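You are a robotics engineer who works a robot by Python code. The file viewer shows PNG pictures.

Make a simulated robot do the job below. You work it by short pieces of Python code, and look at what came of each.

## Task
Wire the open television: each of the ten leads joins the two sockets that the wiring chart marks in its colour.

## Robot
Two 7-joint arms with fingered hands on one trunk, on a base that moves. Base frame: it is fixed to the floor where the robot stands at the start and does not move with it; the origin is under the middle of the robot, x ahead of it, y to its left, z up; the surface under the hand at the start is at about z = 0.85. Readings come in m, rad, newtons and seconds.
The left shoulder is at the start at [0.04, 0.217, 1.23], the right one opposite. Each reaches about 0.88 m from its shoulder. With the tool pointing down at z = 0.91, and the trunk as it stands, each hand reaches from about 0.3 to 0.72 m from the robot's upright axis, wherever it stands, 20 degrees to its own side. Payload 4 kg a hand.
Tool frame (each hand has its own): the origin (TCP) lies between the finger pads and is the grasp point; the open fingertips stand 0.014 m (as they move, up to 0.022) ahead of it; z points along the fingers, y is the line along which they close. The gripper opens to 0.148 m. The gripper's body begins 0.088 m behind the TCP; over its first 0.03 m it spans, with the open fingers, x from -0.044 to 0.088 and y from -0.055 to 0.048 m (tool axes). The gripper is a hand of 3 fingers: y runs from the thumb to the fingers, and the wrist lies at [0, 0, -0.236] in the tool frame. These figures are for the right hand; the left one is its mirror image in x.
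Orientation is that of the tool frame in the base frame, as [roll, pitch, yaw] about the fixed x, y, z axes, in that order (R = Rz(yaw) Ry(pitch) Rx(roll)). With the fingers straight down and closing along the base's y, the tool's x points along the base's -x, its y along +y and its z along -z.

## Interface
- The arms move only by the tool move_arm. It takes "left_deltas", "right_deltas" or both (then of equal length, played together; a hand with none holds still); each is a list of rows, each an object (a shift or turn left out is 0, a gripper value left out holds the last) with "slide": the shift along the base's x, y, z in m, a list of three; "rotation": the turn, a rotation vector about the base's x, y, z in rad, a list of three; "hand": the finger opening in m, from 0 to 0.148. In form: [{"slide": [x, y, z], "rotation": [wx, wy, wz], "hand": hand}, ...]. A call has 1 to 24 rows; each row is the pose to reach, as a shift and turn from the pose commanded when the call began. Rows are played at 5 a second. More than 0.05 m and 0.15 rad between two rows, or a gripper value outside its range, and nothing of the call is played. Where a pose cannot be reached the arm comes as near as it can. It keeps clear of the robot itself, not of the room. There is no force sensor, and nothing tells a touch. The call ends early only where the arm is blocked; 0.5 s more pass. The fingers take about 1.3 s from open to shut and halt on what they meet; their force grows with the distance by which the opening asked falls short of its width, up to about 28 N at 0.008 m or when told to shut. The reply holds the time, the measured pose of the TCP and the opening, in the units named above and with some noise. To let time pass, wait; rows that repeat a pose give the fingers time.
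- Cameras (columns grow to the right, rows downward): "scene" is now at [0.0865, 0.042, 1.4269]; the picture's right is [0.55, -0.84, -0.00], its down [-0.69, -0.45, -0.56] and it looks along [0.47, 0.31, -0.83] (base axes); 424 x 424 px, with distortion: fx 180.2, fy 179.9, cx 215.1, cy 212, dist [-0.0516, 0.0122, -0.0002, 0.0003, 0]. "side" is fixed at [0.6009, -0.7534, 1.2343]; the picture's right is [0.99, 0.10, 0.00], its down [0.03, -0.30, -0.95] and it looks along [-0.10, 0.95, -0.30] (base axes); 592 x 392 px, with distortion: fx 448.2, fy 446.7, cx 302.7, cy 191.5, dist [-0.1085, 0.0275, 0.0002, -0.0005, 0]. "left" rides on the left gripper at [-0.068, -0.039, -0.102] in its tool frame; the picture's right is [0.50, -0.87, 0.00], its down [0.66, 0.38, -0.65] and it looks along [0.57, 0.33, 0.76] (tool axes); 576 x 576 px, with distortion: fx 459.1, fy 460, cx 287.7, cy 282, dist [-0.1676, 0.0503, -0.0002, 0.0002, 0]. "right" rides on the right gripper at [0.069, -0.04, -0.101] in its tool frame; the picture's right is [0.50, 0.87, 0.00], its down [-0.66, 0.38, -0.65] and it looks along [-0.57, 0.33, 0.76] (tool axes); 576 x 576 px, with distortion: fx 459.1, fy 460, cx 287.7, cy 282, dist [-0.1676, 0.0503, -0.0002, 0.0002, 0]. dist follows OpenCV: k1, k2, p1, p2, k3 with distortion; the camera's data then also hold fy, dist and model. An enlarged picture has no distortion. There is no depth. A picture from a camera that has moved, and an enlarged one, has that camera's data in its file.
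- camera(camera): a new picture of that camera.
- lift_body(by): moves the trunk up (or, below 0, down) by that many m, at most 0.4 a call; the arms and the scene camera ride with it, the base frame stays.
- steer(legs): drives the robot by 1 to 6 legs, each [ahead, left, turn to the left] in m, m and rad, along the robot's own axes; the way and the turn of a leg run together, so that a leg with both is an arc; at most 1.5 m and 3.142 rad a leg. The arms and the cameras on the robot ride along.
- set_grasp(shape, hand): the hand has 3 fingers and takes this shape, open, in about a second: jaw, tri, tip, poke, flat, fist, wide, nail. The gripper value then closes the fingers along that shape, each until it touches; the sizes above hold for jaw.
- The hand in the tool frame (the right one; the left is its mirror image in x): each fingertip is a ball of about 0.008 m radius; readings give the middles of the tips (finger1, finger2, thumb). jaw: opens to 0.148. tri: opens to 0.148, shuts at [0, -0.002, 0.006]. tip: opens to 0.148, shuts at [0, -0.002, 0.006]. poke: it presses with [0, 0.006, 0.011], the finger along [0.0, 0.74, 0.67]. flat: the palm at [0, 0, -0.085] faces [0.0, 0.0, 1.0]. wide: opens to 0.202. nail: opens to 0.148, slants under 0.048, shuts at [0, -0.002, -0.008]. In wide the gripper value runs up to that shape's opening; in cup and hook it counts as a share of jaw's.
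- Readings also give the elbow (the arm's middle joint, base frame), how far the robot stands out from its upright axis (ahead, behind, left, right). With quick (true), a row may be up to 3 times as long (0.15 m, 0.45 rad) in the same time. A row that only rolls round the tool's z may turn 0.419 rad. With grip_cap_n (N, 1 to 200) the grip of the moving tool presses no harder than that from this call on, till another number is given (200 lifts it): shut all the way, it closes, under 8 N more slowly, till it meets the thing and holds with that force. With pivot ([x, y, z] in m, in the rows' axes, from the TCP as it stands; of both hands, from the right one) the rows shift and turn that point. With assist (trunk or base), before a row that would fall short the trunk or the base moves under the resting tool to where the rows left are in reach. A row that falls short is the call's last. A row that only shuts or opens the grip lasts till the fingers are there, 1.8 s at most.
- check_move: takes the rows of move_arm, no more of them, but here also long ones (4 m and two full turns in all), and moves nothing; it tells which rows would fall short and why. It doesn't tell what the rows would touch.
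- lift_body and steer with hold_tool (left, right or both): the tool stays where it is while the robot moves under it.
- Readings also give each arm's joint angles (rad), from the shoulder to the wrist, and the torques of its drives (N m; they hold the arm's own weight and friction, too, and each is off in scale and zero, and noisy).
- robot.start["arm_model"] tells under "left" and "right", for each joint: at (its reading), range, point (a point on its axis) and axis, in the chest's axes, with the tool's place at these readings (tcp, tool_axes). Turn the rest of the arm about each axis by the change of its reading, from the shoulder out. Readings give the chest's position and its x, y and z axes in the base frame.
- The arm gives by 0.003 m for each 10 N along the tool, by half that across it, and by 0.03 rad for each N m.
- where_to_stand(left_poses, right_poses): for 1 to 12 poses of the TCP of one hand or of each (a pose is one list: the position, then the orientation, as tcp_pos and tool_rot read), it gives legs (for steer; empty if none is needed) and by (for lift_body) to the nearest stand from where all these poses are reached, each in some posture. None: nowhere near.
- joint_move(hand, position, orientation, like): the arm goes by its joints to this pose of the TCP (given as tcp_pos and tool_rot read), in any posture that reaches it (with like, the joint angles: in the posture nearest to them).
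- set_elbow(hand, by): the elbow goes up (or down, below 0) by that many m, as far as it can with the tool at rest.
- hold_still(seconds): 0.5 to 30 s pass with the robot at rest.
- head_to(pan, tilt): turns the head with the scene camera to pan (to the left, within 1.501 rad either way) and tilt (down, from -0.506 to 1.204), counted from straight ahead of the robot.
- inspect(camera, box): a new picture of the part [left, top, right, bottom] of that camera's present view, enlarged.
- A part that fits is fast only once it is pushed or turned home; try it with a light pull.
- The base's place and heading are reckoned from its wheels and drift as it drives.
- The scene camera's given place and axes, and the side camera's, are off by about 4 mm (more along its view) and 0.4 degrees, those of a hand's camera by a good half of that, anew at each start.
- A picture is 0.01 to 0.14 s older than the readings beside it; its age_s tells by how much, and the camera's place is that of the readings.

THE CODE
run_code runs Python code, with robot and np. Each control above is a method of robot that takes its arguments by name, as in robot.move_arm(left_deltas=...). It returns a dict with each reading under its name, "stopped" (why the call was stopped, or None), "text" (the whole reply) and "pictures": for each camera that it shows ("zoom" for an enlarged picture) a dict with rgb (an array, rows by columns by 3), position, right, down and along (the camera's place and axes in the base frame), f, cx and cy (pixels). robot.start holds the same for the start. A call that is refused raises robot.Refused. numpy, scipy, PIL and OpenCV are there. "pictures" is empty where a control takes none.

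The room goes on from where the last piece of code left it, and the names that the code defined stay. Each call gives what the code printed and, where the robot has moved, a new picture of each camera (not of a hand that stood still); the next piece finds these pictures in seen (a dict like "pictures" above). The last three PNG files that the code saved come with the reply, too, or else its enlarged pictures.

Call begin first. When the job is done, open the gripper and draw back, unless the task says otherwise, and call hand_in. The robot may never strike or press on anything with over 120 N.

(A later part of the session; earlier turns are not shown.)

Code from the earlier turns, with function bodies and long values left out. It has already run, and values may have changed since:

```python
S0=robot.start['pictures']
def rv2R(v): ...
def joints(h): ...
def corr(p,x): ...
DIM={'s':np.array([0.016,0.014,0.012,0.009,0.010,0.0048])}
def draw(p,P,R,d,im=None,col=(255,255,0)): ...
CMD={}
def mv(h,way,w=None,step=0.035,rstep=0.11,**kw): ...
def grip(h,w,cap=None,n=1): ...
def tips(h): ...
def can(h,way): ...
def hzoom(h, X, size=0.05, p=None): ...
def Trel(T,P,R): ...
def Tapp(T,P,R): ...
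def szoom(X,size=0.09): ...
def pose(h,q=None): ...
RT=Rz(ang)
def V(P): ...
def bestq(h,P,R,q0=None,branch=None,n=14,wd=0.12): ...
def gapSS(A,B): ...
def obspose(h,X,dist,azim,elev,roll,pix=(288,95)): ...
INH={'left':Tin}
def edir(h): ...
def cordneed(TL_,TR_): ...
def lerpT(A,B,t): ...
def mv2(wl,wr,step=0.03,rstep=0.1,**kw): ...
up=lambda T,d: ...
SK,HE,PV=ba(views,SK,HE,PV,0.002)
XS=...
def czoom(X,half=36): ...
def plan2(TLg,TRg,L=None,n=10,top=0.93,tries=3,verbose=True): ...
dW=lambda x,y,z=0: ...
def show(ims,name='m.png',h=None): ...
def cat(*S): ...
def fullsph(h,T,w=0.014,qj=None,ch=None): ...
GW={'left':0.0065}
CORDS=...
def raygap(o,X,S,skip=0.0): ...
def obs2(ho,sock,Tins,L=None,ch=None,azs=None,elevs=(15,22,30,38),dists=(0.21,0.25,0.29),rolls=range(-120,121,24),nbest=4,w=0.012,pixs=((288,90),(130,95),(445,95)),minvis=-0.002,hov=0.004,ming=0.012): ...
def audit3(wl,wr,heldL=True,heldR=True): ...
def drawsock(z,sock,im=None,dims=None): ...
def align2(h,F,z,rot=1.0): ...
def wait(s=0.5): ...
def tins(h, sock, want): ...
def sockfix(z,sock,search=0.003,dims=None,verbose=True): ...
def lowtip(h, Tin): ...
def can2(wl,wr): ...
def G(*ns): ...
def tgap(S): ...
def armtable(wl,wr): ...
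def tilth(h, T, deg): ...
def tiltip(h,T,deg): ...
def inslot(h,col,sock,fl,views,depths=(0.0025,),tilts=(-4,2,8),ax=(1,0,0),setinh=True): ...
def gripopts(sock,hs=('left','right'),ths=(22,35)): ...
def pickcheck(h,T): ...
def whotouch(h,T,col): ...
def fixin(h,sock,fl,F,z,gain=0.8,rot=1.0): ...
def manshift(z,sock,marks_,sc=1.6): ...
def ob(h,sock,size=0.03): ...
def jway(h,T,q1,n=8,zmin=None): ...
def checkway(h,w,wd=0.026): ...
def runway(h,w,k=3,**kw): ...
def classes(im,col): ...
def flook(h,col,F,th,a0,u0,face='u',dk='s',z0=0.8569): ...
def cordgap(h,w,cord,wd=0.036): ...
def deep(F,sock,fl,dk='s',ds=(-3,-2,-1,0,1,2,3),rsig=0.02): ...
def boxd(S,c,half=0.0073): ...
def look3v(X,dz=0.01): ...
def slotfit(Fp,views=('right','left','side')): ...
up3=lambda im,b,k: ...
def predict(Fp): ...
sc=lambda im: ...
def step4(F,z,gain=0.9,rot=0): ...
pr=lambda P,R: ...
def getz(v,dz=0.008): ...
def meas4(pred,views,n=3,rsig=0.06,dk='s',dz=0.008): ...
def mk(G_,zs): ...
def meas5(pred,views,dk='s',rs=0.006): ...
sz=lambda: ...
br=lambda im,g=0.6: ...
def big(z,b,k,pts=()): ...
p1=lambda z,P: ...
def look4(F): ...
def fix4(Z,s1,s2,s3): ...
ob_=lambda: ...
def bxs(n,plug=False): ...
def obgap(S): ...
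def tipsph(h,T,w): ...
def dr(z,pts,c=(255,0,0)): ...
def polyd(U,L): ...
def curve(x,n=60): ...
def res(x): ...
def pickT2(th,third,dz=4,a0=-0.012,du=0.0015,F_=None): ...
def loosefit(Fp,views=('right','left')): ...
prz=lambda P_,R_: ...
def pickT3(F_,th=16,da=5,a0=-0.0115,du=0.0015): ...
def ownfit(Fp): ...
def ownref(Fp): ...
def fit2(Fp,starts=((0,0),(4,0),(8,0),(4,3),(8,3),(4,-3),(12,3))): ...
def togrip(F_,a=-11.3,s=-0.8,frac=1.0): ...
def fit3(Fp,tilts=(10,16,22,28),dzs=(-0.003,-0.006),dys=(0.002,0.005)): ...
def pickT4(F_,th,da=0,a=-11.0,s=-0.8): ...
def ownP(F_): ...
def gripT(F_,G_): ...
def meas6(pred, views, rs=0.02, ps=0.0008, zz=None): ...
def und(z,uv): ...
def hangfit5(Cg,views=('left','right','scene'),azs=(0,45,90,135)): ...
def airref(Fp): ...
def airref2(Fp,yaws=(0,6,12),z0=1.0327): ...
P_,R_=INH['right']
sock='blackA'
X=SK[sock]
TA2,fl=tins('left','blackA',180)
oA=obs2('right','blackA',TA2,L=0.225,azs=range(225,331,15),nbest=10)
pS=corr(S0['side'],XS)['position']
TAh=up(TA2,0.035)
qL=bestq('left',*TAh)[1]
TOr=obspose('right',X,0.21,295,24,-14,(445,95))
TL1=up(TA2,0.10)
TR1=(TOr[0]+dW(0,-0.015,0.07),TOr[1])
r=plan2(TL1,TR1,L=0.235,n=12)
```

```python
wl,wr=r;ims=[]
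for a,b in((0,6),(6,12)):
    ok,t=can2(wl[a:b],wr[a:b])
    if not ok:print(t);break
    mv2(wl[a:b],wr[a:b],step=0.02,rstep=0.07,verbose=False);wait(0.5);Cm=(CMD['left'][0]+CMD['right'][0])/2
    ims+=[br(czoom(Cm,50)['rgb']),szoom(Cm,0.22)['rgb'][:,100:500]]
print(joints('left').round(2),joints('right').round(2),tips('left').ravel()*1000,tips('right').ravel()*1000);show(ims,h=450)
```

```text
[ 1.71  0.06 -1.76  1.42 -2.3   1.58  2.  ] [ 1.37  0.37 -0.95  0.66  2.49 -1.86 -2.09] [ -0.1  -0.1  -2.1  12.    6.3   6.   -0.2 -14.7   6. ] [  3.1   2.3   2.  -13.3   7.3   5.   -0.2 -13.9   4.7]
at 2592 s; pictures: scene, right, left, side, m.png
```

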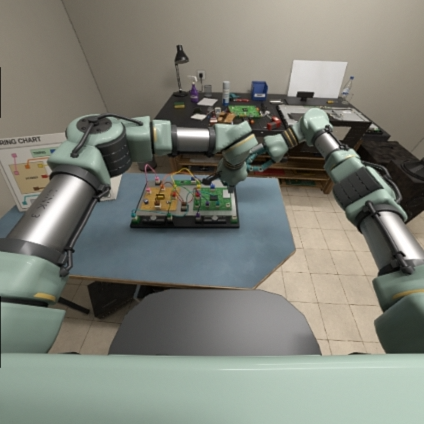

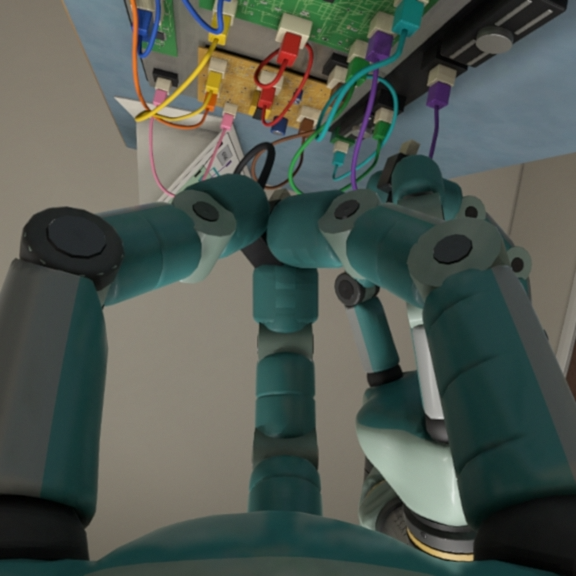

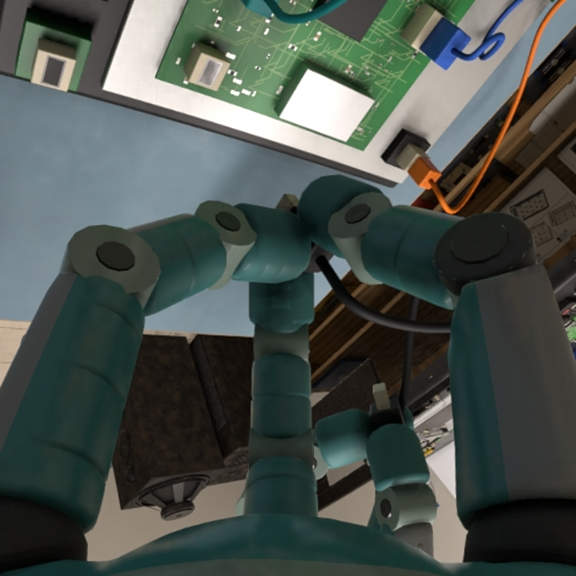

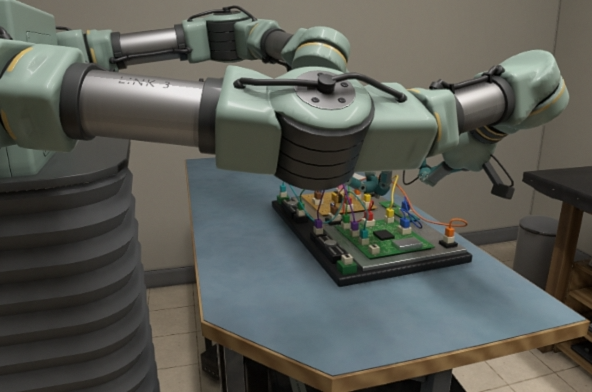

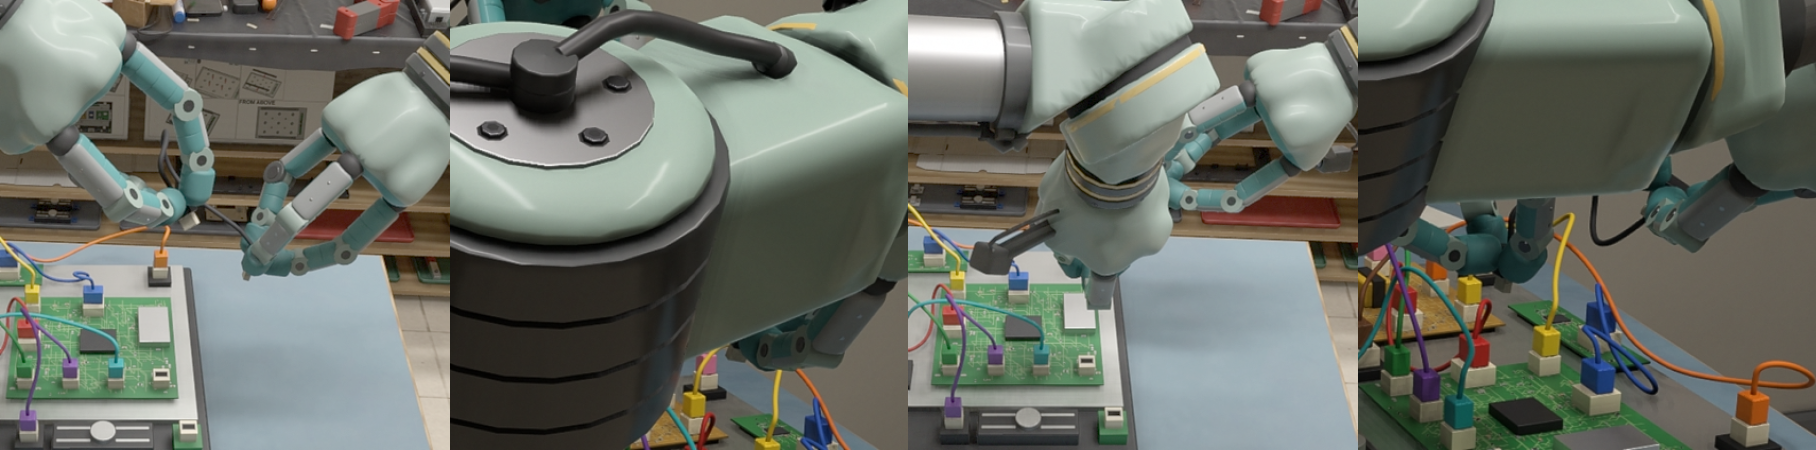

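```python
TL2=up(TA2,0.024);wl=[lerpT(CMD['left'],TL2,t) for t in np.arange(1,7)/6];wr=[lerpT(CMD['right'],TOr,t) for t in np.arange(1,7)/6]
g=audit3(wl,wr);ok,t=can2(wl,wr);print(ok,armtable(wl,wr))
if ok and g>0.012:
    mv2(wl,wr,step=0.012,verbose=False);wait(0.6)
h='left';pred=Tapp(pose('left'),*INH['left'])
zs=[getz(v,0.012) for v in('left','right','side')];print([(z['sh']*1000).round(1) for z in zs],joints('right').round(2),joints('left').round(2))
show([br(drawsock(z,sock,draw(z,*pred,DIM['s']))) for z in zs],h=520)
```

```text
full gap 0.023 (start 0.036) min|j6| 1.48 cords 0.006 chart 0.408 [ 1.6  0.  -1.8  1.4 -2.4  1.5  2.1] [ 1.3  0.3 -0.9  0.5  2.4 -1.8 -2.3]
True {'left': np.float64(0.1444), 'right': np.float64(0.10860000000000004)}
[array([-1.9,  1.2]), array([ 0.1, -0.8]), array([0. , 0.3])] [ 1.27  0.31 -0.92  0.57  2.4  -1.79 -2.24] [ 1.57  0.05 -1.81  1.4  -2.4   1.5   2.08]
at 2596 s; pictures: scene, right, left, side, m.png
```

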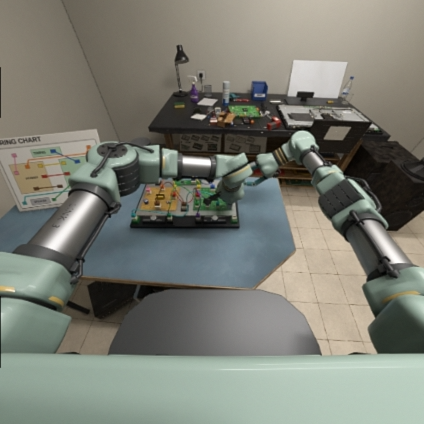

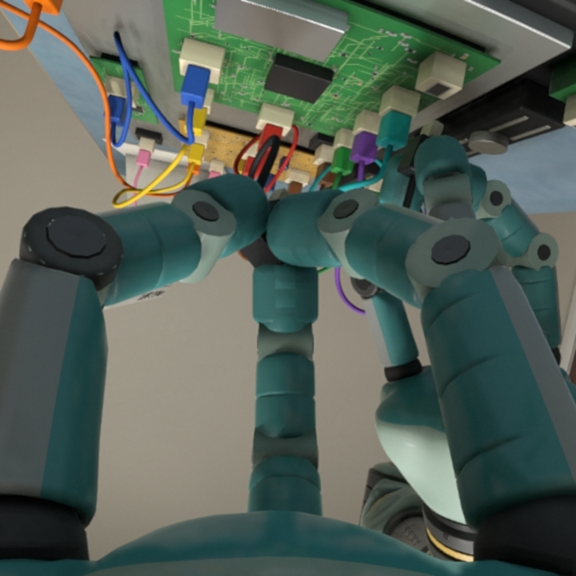

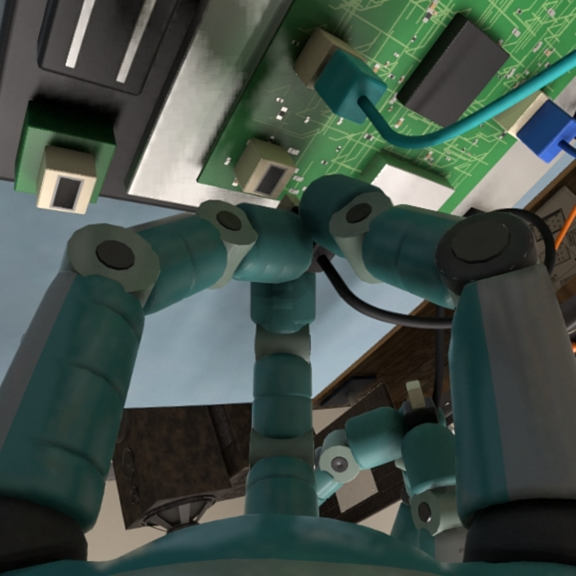

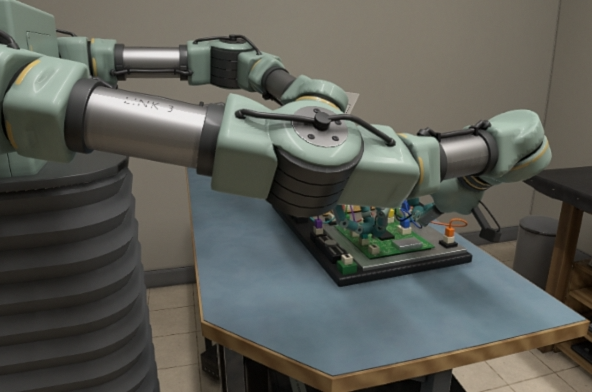

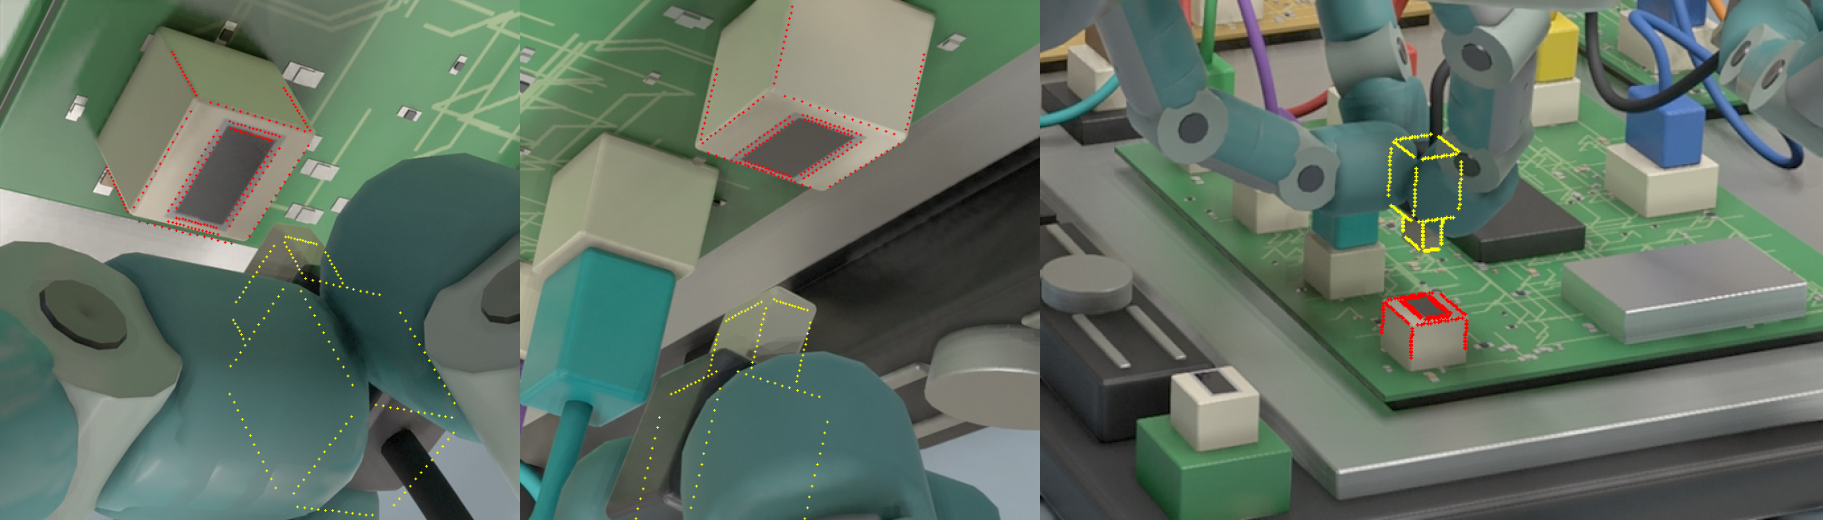

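```python
F=meas4(pred,('left','right','side'),dz=0.014)
print('tips',lowtip('left',Trel(pose('left'),F['P'],F['R'])).tolist())
zz=[sockfix(hzoom('right',X+[0,0,0.018],0.045),sock,0.003),sockfix(szoom(X+[0,0,0.016],0.02),sock,0.003)]
show([br(F['ims'][0]),br(draw(zz[0],F['P']+F['off'][1],F['R'],DIM['s']),0.45),br(zz[0]['rgb'],0.45),sc(draw(zz[1],F['P']+F['off'][2],F['R'],DIM['s']))],h=480)
```

```text
[100, 53, 105] tip [-1.8  1.2 15. ] rot [-1.   9.   0.6] [[-1.7, 0.9], [0.1, -0.8], [0.0, 0.3]] [[0.3, -0.0, -0.5], [2.9, -2.6, 1.4], [0.3, 1.8, -0.7]]
tips [[-13.3, -1.8, 13.5], [-11.4, 11.4, 3.2], [-10.6, -13.4, 3.4]]
at 2596 s; pictures: m.png
```

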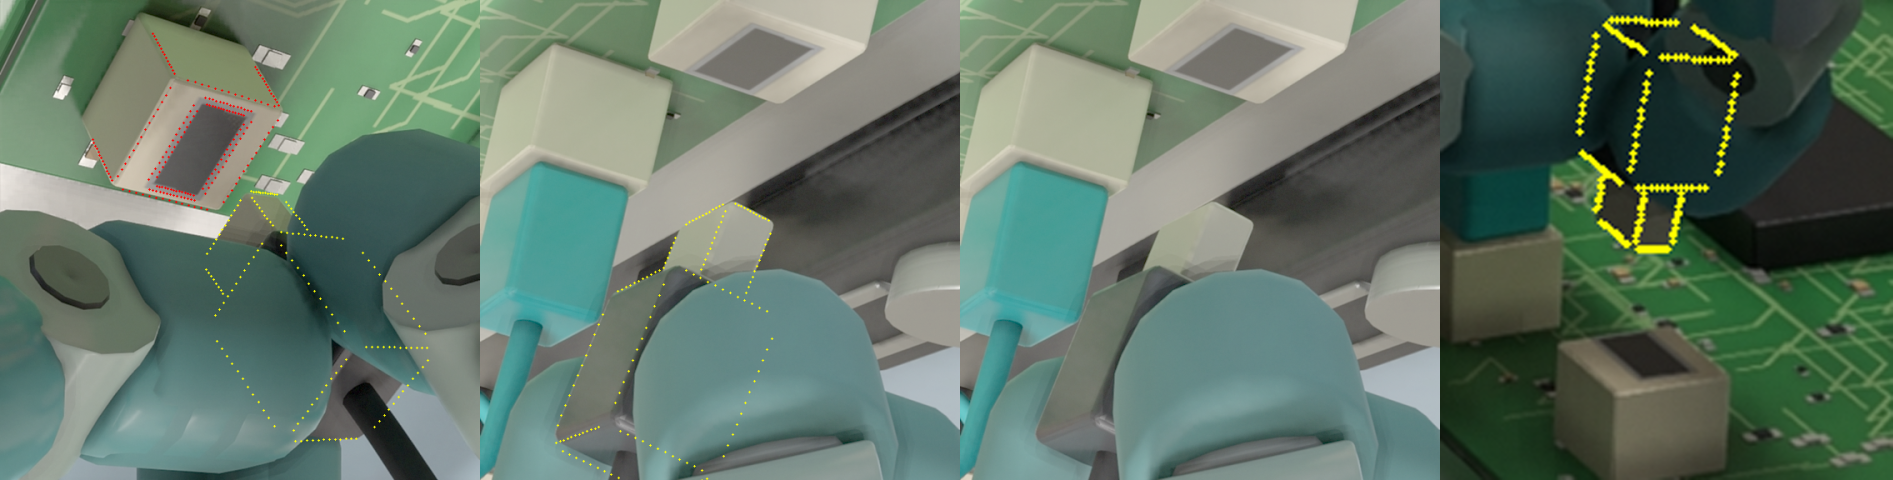

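```python
dR=rv2R(-F['rv']);r_=F['tool'][0]-F['tip'];Tn=(F['tool'][0]+dR@r_-r_-F['e']+[0,0,-0.008],dR@F['tool'][1]);S=tipsph('left',Tn,0.014)
print({k:float(v) for k,v in obgap(S).items() if v<12},{k:round(float(gapSS(S,v)),3) for k,v in CORDS.items() if gapSS(S,v)<0.02},'other %.3f'%gapSS(fullsph('left',Tn),fullsph('right',CMD['right'])))
align2('left',F,0.005);F=meas4(predict(F),('left','right','side'));print(tips('left').ravel()*1000)
def zv(F_,k,v):
    z=sockfix(szoom(X+[0,0,0.006],0.02) if v=='side' else hzoom(v,X+[0,0,0.006],0.035),sock,0.003);im=drawsock(z,sock,draw(z,F_['P']+F_['off'][k],F_['R'],DIM['s']));return br(sc(im) if v=='side' else im,0.5)
show([zv(F,k,v) for k,v in enumerate(('left','right','side'))],h=560)
```

```text
{'blackA': 3.0, 'tealA': 7.7, 'blackB': 5.7, 'pcb': 4.3} {'teal': 0.006} other 0.039
[83, 81, 82] tip [ 0.1 -0.6  5.4] rot [0.2 1.1 0.3] [[-1.5, 0.8], [0.1, -0.9], [0.0, 0.0]] [[-0.6, -0.1, -0.1], [0.5, -0.4, 0.5], [0.3, 1.3, -0.4]]
[ -0.1  -0.7  -1.9  13.3   6.8   5.2   0.2 -14.1   5.8]
at 2597 s; pictures: scene, left, side, m.png
```

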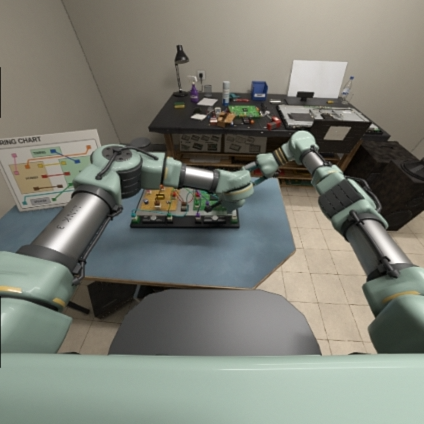

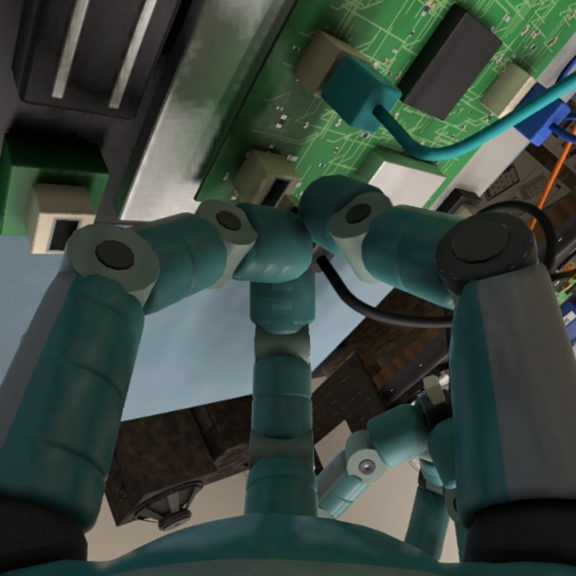

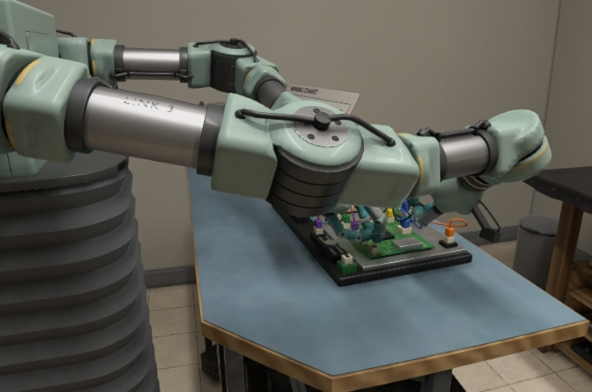

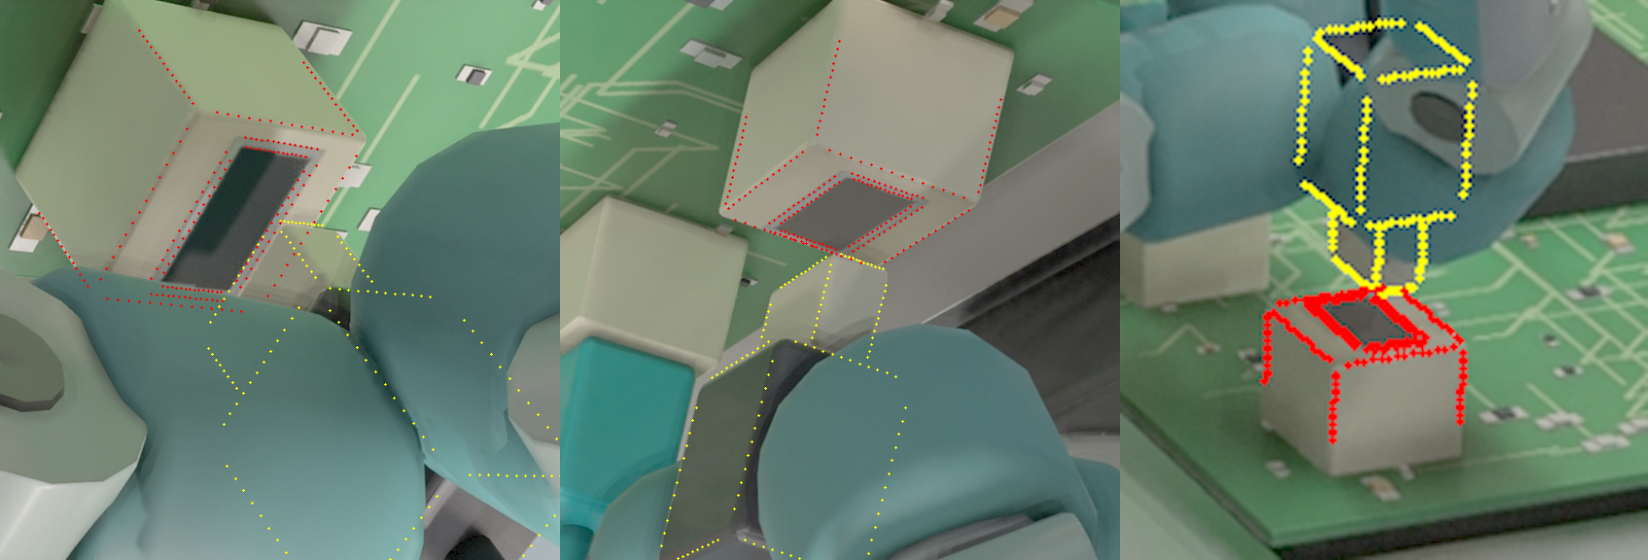

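```python
align2('left',F,0.0013,rot=0.0);F=meas5(predict(F),('left','right','side'),rs=0.015)
show([zv(F,k,v) for k,v in enumerate(('left','right','side'))],h=560)
```

```text
[86, 87, 69, 87, 82, 85, 77] tip [ 0.3 -0.7  0.6] pred [-0.4 -0.3  0.7] rot [ 0.3  0.6 -1.4] [[1.7, -0.1, -0.9], [0.4, -0.2, 0.6], [-0.2, -2.6, 0.5]]
at 2599 s; pictures: scene, left, side, m.png
```

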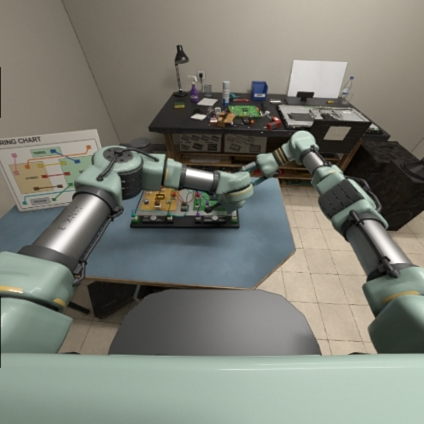

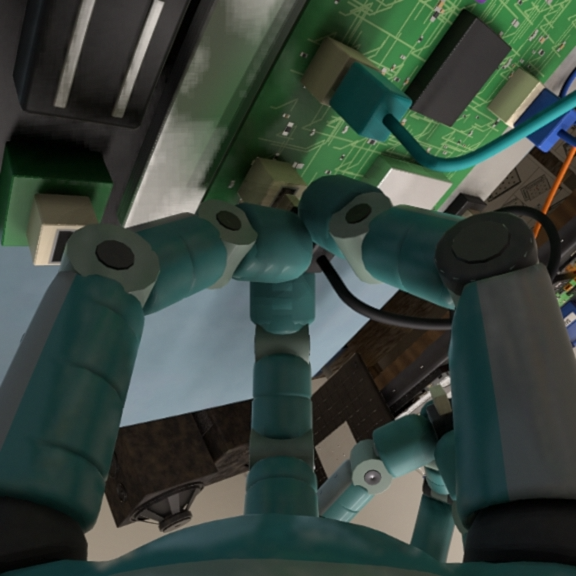

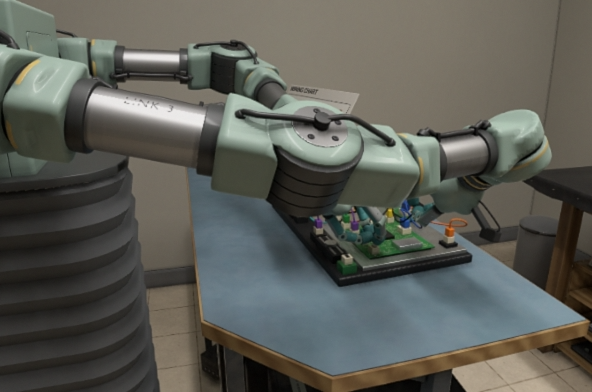

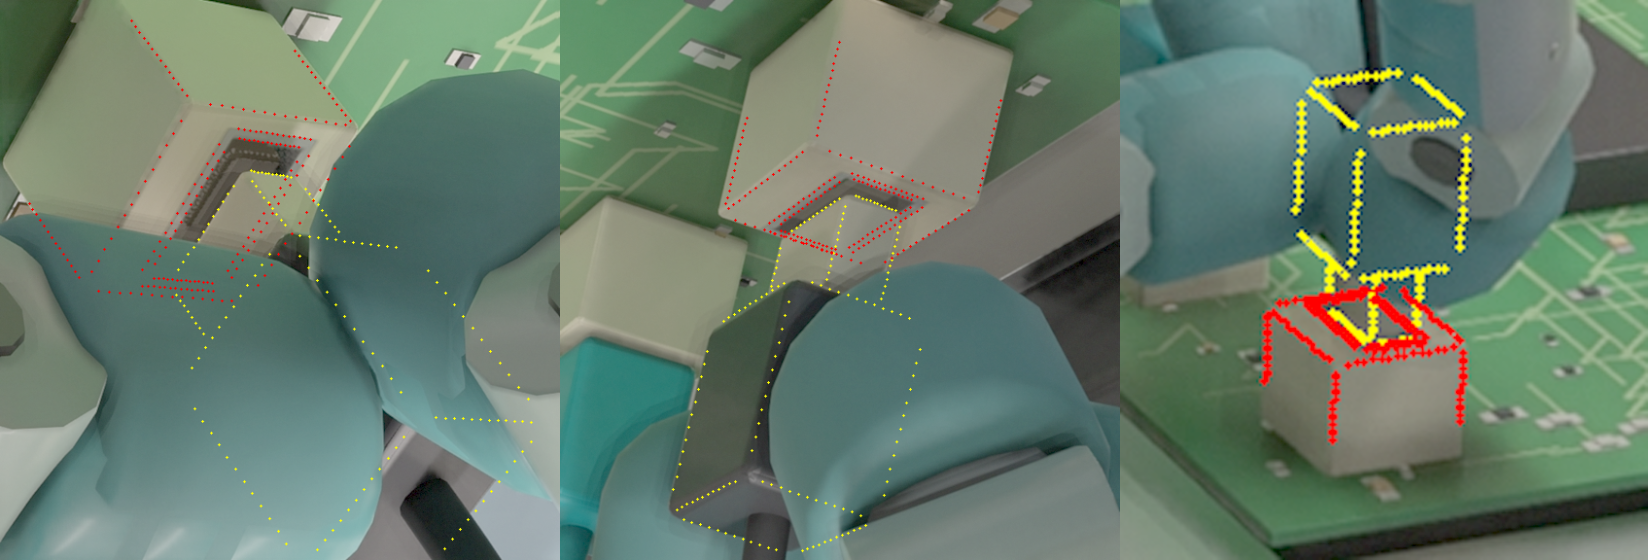

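```python
INH['left']=Trel(F['tool'],F['P'],F['R'])
def st(h,d):
    mv(h,[(CMD[h][0]+dW(*d)*1e-3,CMD[h][1])],verbose=False,blend=0);wait(0.5);P,R=Tapp(pose(h),*INH[h]);lag=RT.T@(pose(h)[0]-CMD[h][0])*1000
    print('tip (by the tool)',(RT.T@(P+0.008*R[:,0]-X)*1000).round(1),'lag',lag.round(1),'f1',(tips(h)[0]*1000).round(1));return lag
obv=lambda v:br(hzoom(v,X+[0,0,0.005],0.035)['rgb'],0.5)
print('lag0',(RT.T@(pose('left')[0]-CMD['left'][0])*1000).round(1))
st('left',(-0.3,0.7,-0.3));ims=[obv('right'),obv('left')];l=st('left',(0,0,-1.8));ims+=[obv('right'),obv('left')]
show(ims,h=480)
```

```text
lag0 [-0.7 -0.9  0. ]
tip (by the tool) [ 0.5  0.1 -0.5] lag [-0.1 -0.9 -0.8] f1 [-0.1 -0.7 -1.9]
tip (by the tool) [ 0.  -0.6 -0.2] lag [-0.7 -1.5  1.3] f1 [ 0.1  0.5 -1.3]
at 2601 s; pictures: scene, side, m.png
```

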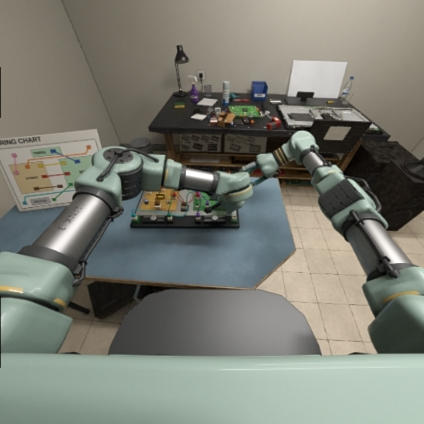

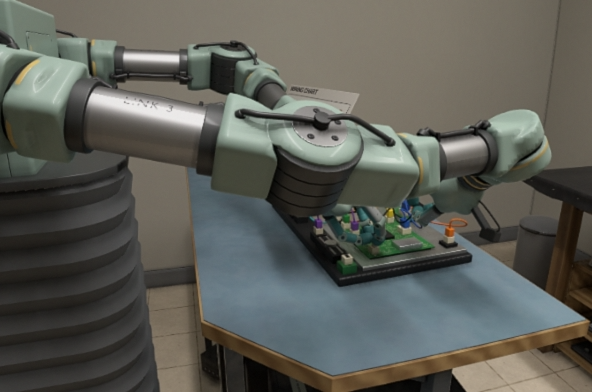

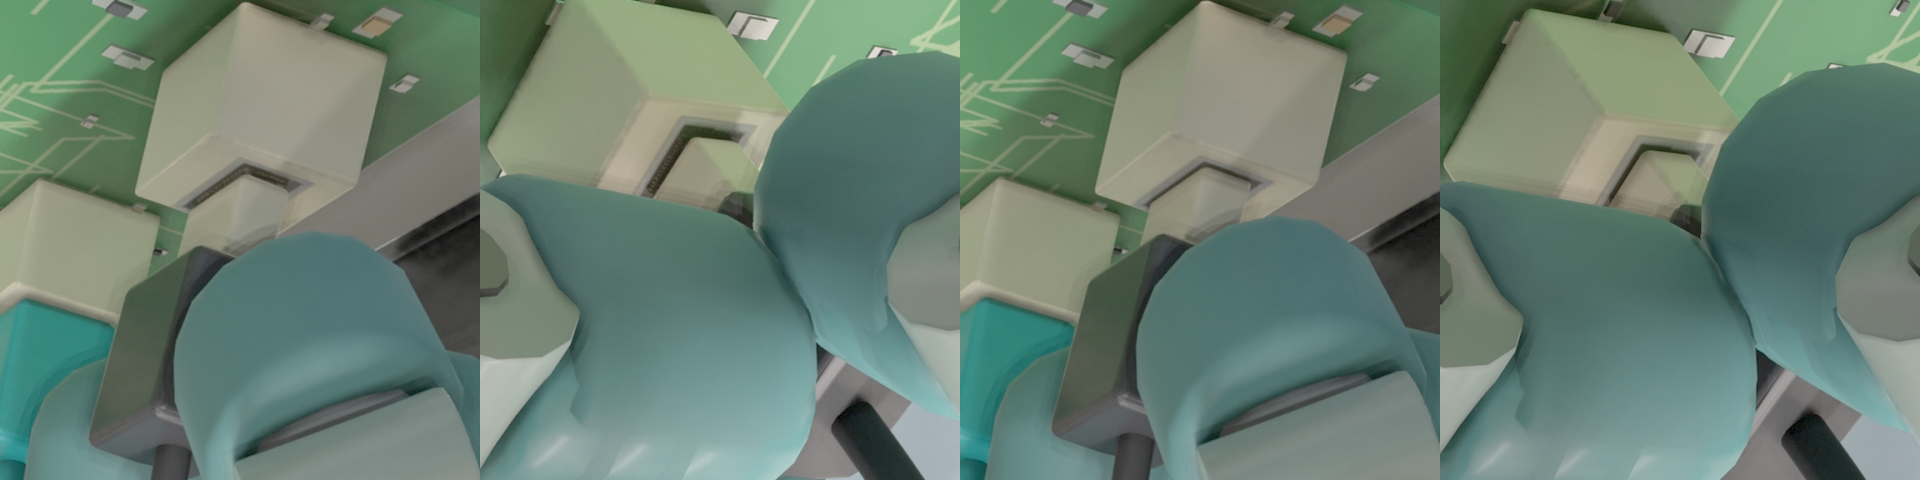

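```python
ims=[]
for k in range(2):
    l=st('left',(0,0.1,-1.6));ims+=[obv('right'),obv('left')]
    if l[2]>2.2:break
show(ims,h=480)
```

```text
tip (by the tool) [ 0.7  2.3 -2.5] lag [-0.   1.3  0.6] f1 [ 0.1  0.5 -1.3]
tip (by the tool) [ 0.8  0.2 -2.3] lag [ 0.1 -1.   2.4] f1 [ 0.1  0.5 -1.3]
at 2603 s; pictures: scene, side, m.png
```

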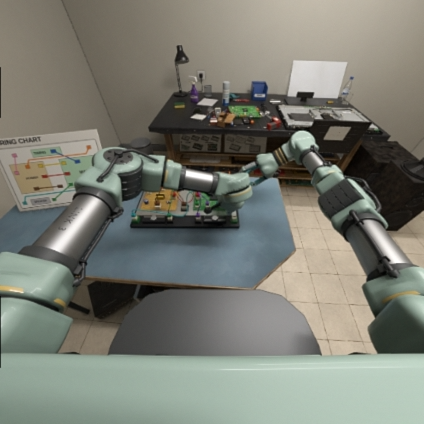

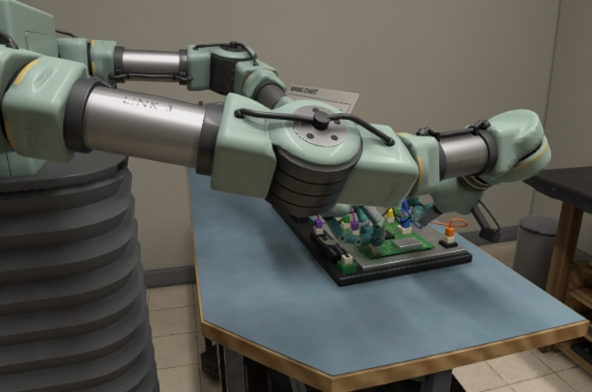

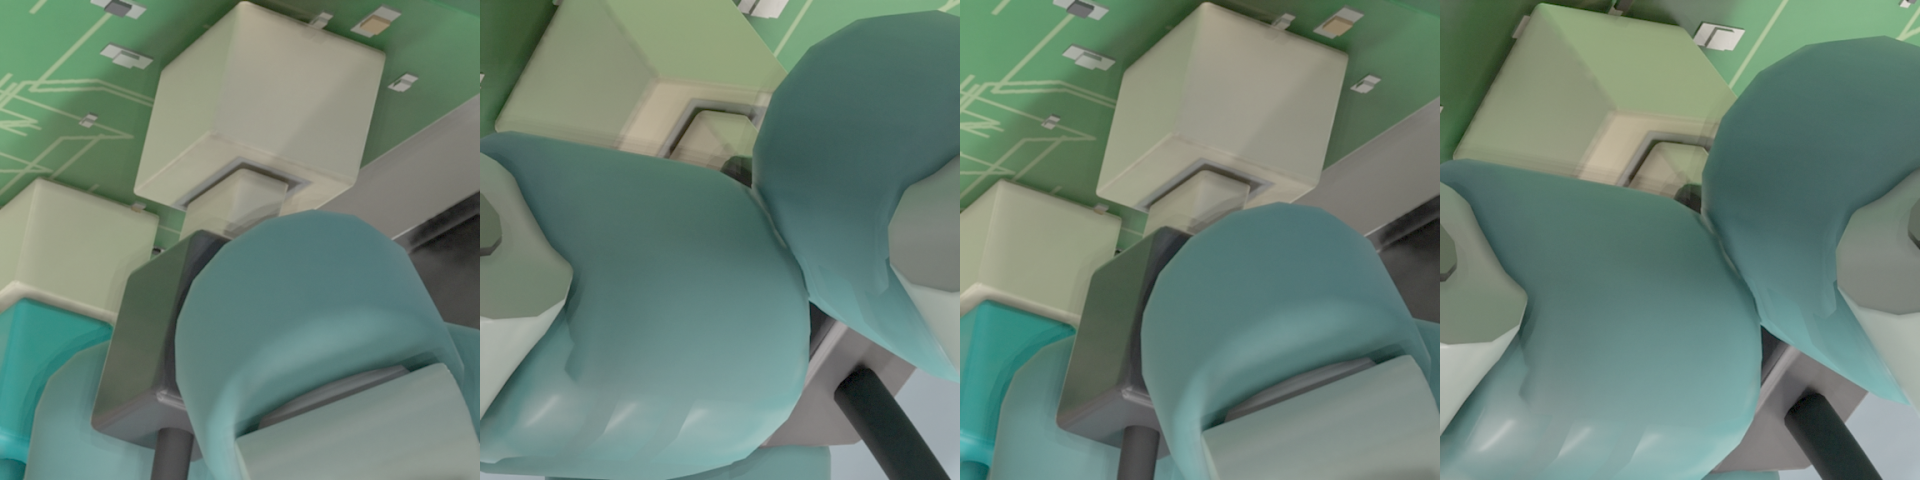

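```python
P_,R_=predict(F);F2=meas5((P_+[0,0,0.0008],R_),('right','side','left'),rs=0.04)
print([(RT.T@(pose('left',robot.hold_still(seconds=0.5))[0]-CMD['left'][0])*1000).round(1) for k in range(3)])
show([zv(F2,0,'right'),zv(F2,1,'side'),br(sc(szoom(X+[0,0,0.006],0.02)['rgb']),0.5),zv(F2,2,'left')],h=500)
```

```text
[83, 86, 76, 76, 86, 89, 65] tip [ 0.1  0.8 -1.3] pred [ 0.8  0.2 -1.5] rot [ 1.2  2.5 -1.2] [[-4.4, 3.8, -2.2], [0.1, 0.1, -0.3], [2.4, -0.4, -1.7]]
[array([ 0.1, -1. ,  2.3]), array([ 0.1, -1.1,  2.3]), array([ 0.1, -1.1,  2.3])]
at 2604 s; pictures: scene, side, m.png
```

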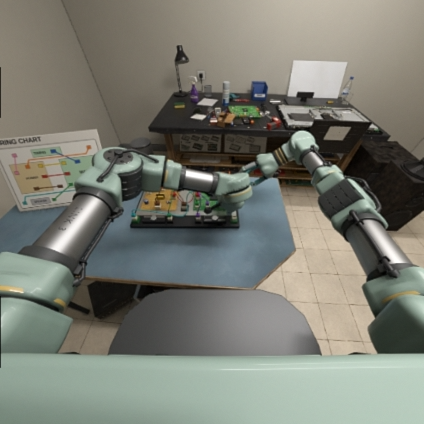

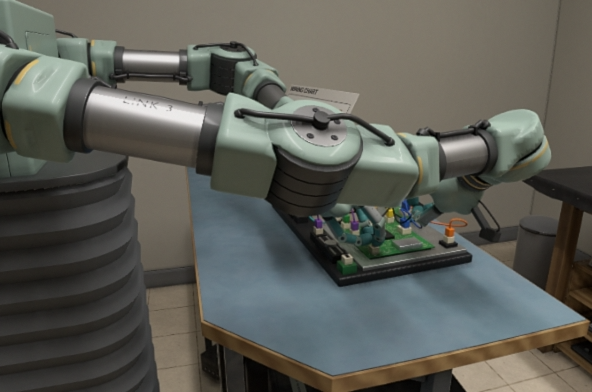

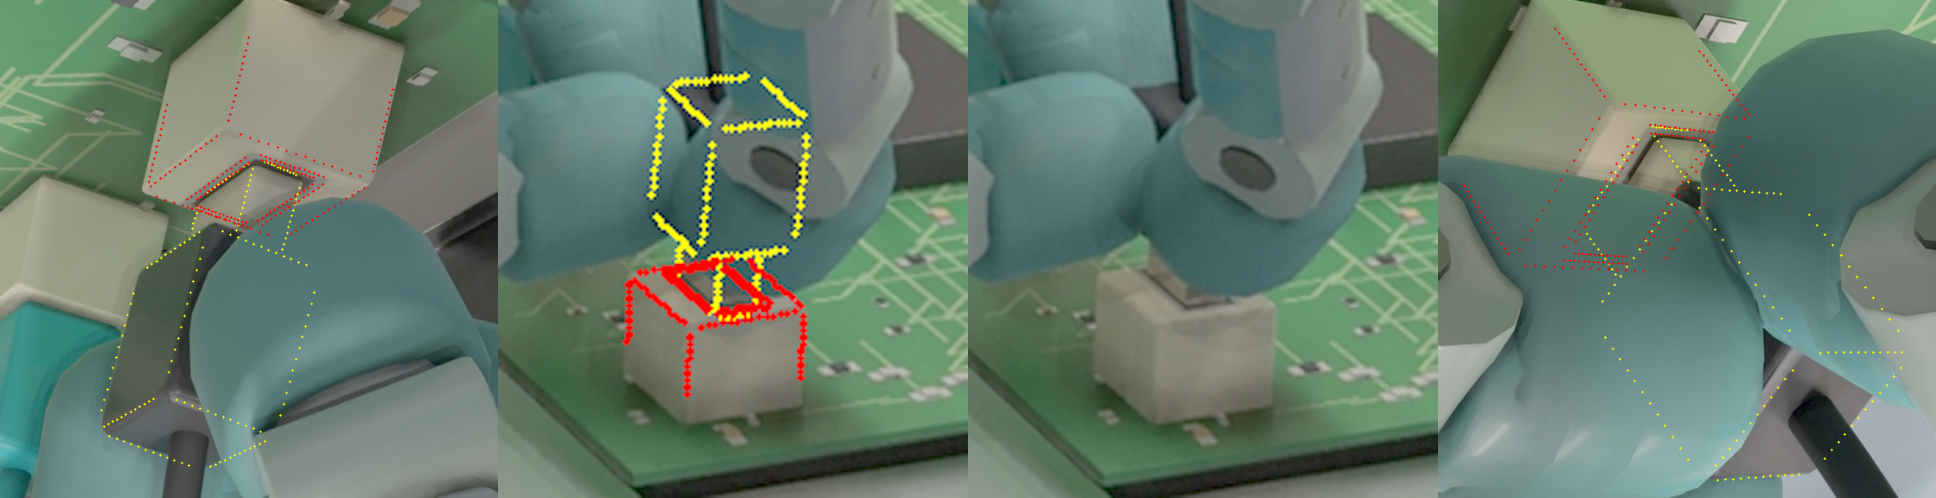

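```python
def cornerz(v='right'):
    return obv(v)
l=st('left',(-0.5,-1.0,0));ims=[obv('right')]
l=st('left',(-0.2,-0.3,-0.8));ims+=[obv('right'),obv('left')]
show(ims,h=560)
```

```text
tip (by the tool) [ 0.7 -0.2 -2.5] lag [ 0.5 -0.4  2.2] f1 [ 1.  -0.1 -1.9]
tip (by the tool) [ 0.8  0.4 -3.8] lag [0.7 0.6 1.6] f1 [ 1.  -0.1 -1.9]
at 2606 s; pictures: scene, side, m.png
```

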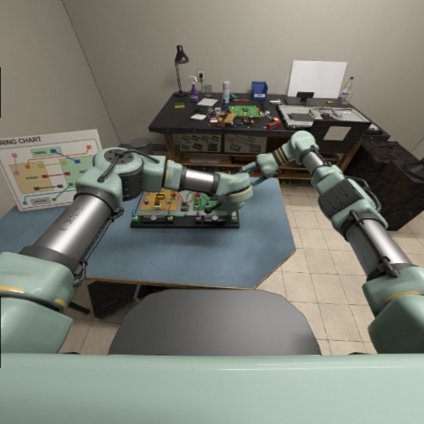

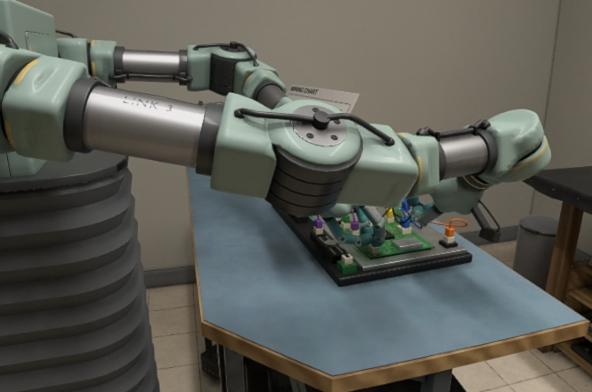

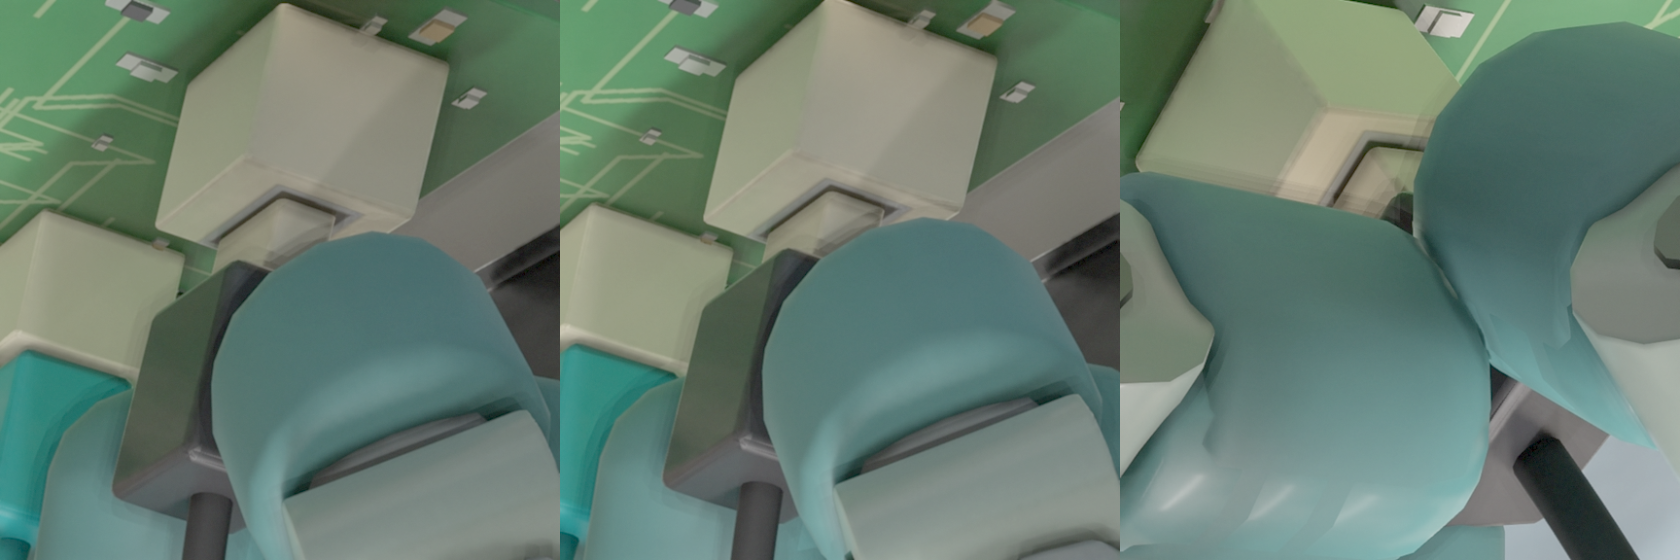

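```python
grip('left',GW['left'],cap=12);ims=[]
for k in range(3):
    l=st('left',(-0.15,0,-1.2));ims.append(obv('right'))
    if l[2]>4.5:break
show(ims,h=560)
```

```text
tip (by the tool) [ 0.5  0.4 -3.9] lag [0.6 0.6 2.7] f1 [ 0.3 -1.7 -2.2]
tip (by the tool) [-0.2 -0.3 -3.9] lag [ 0.  -0.2  3.9] f1 [ 0.3 -1.7 -2.2]
tip (by the tool) [-0.6  0.6 -5.4] lag [-0.3  0.8  3.6] f1 [ 0.4 -1.6 -2.6]
at 2611 s; pictures: scene, side, m.png
```

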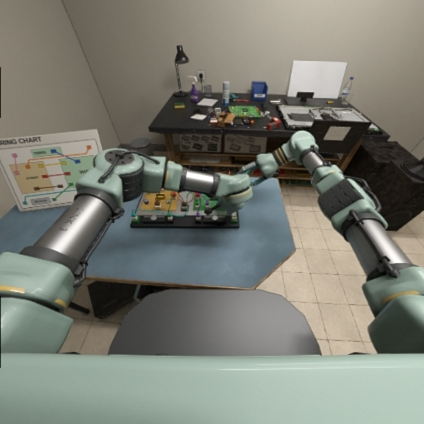

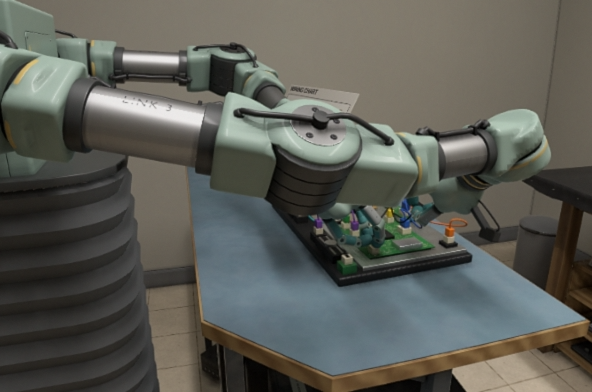

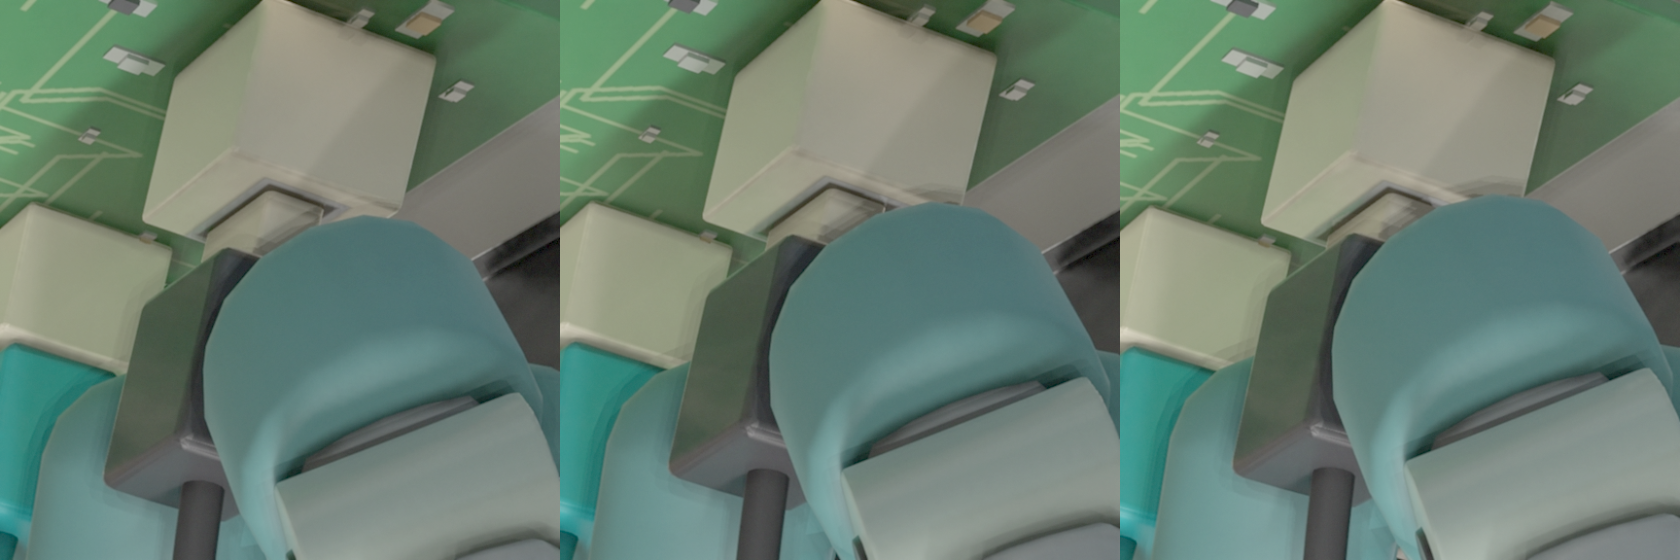

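```python
ims=[]
for k in range(2):
    l=st('left',(-0.1,0,-1.2));ims.append(obv('right'))
    if l[2]>5:break
P_,R_=predict(F2);F3=meas5((X+[0,0,0.004],F2['R']),('right','side'),rs=0.04)
show(ims+[zv(F3,0,'right'),br(sc(szoom(X+[0,0,0.006],0.02)['rgb']),0.5)],h=480)
```

```text
tip (by the tool) [-1.   0.6 -5.9] lag [-0.5  0.8  4.3] f1 [ 1.5 -1.1 -2. ]
tip (by the tool) [-0.   0.3 -9.6] lag [0.6 0.5 1.8] f1 [ 1.5 -1.1 -2. ]
[31, 20, 36, 40, 15, 27, 29] tip [ 0.3  0.4 -5.2] pred [-0.3  0.2 -4. ] rot [-0.3 -0.5  1.1] [[-3.9, 3.3, -2.4], [-0.0, -0.0, 0.1]]
at 2613 s; pictures: scene, left, side, m.png
```

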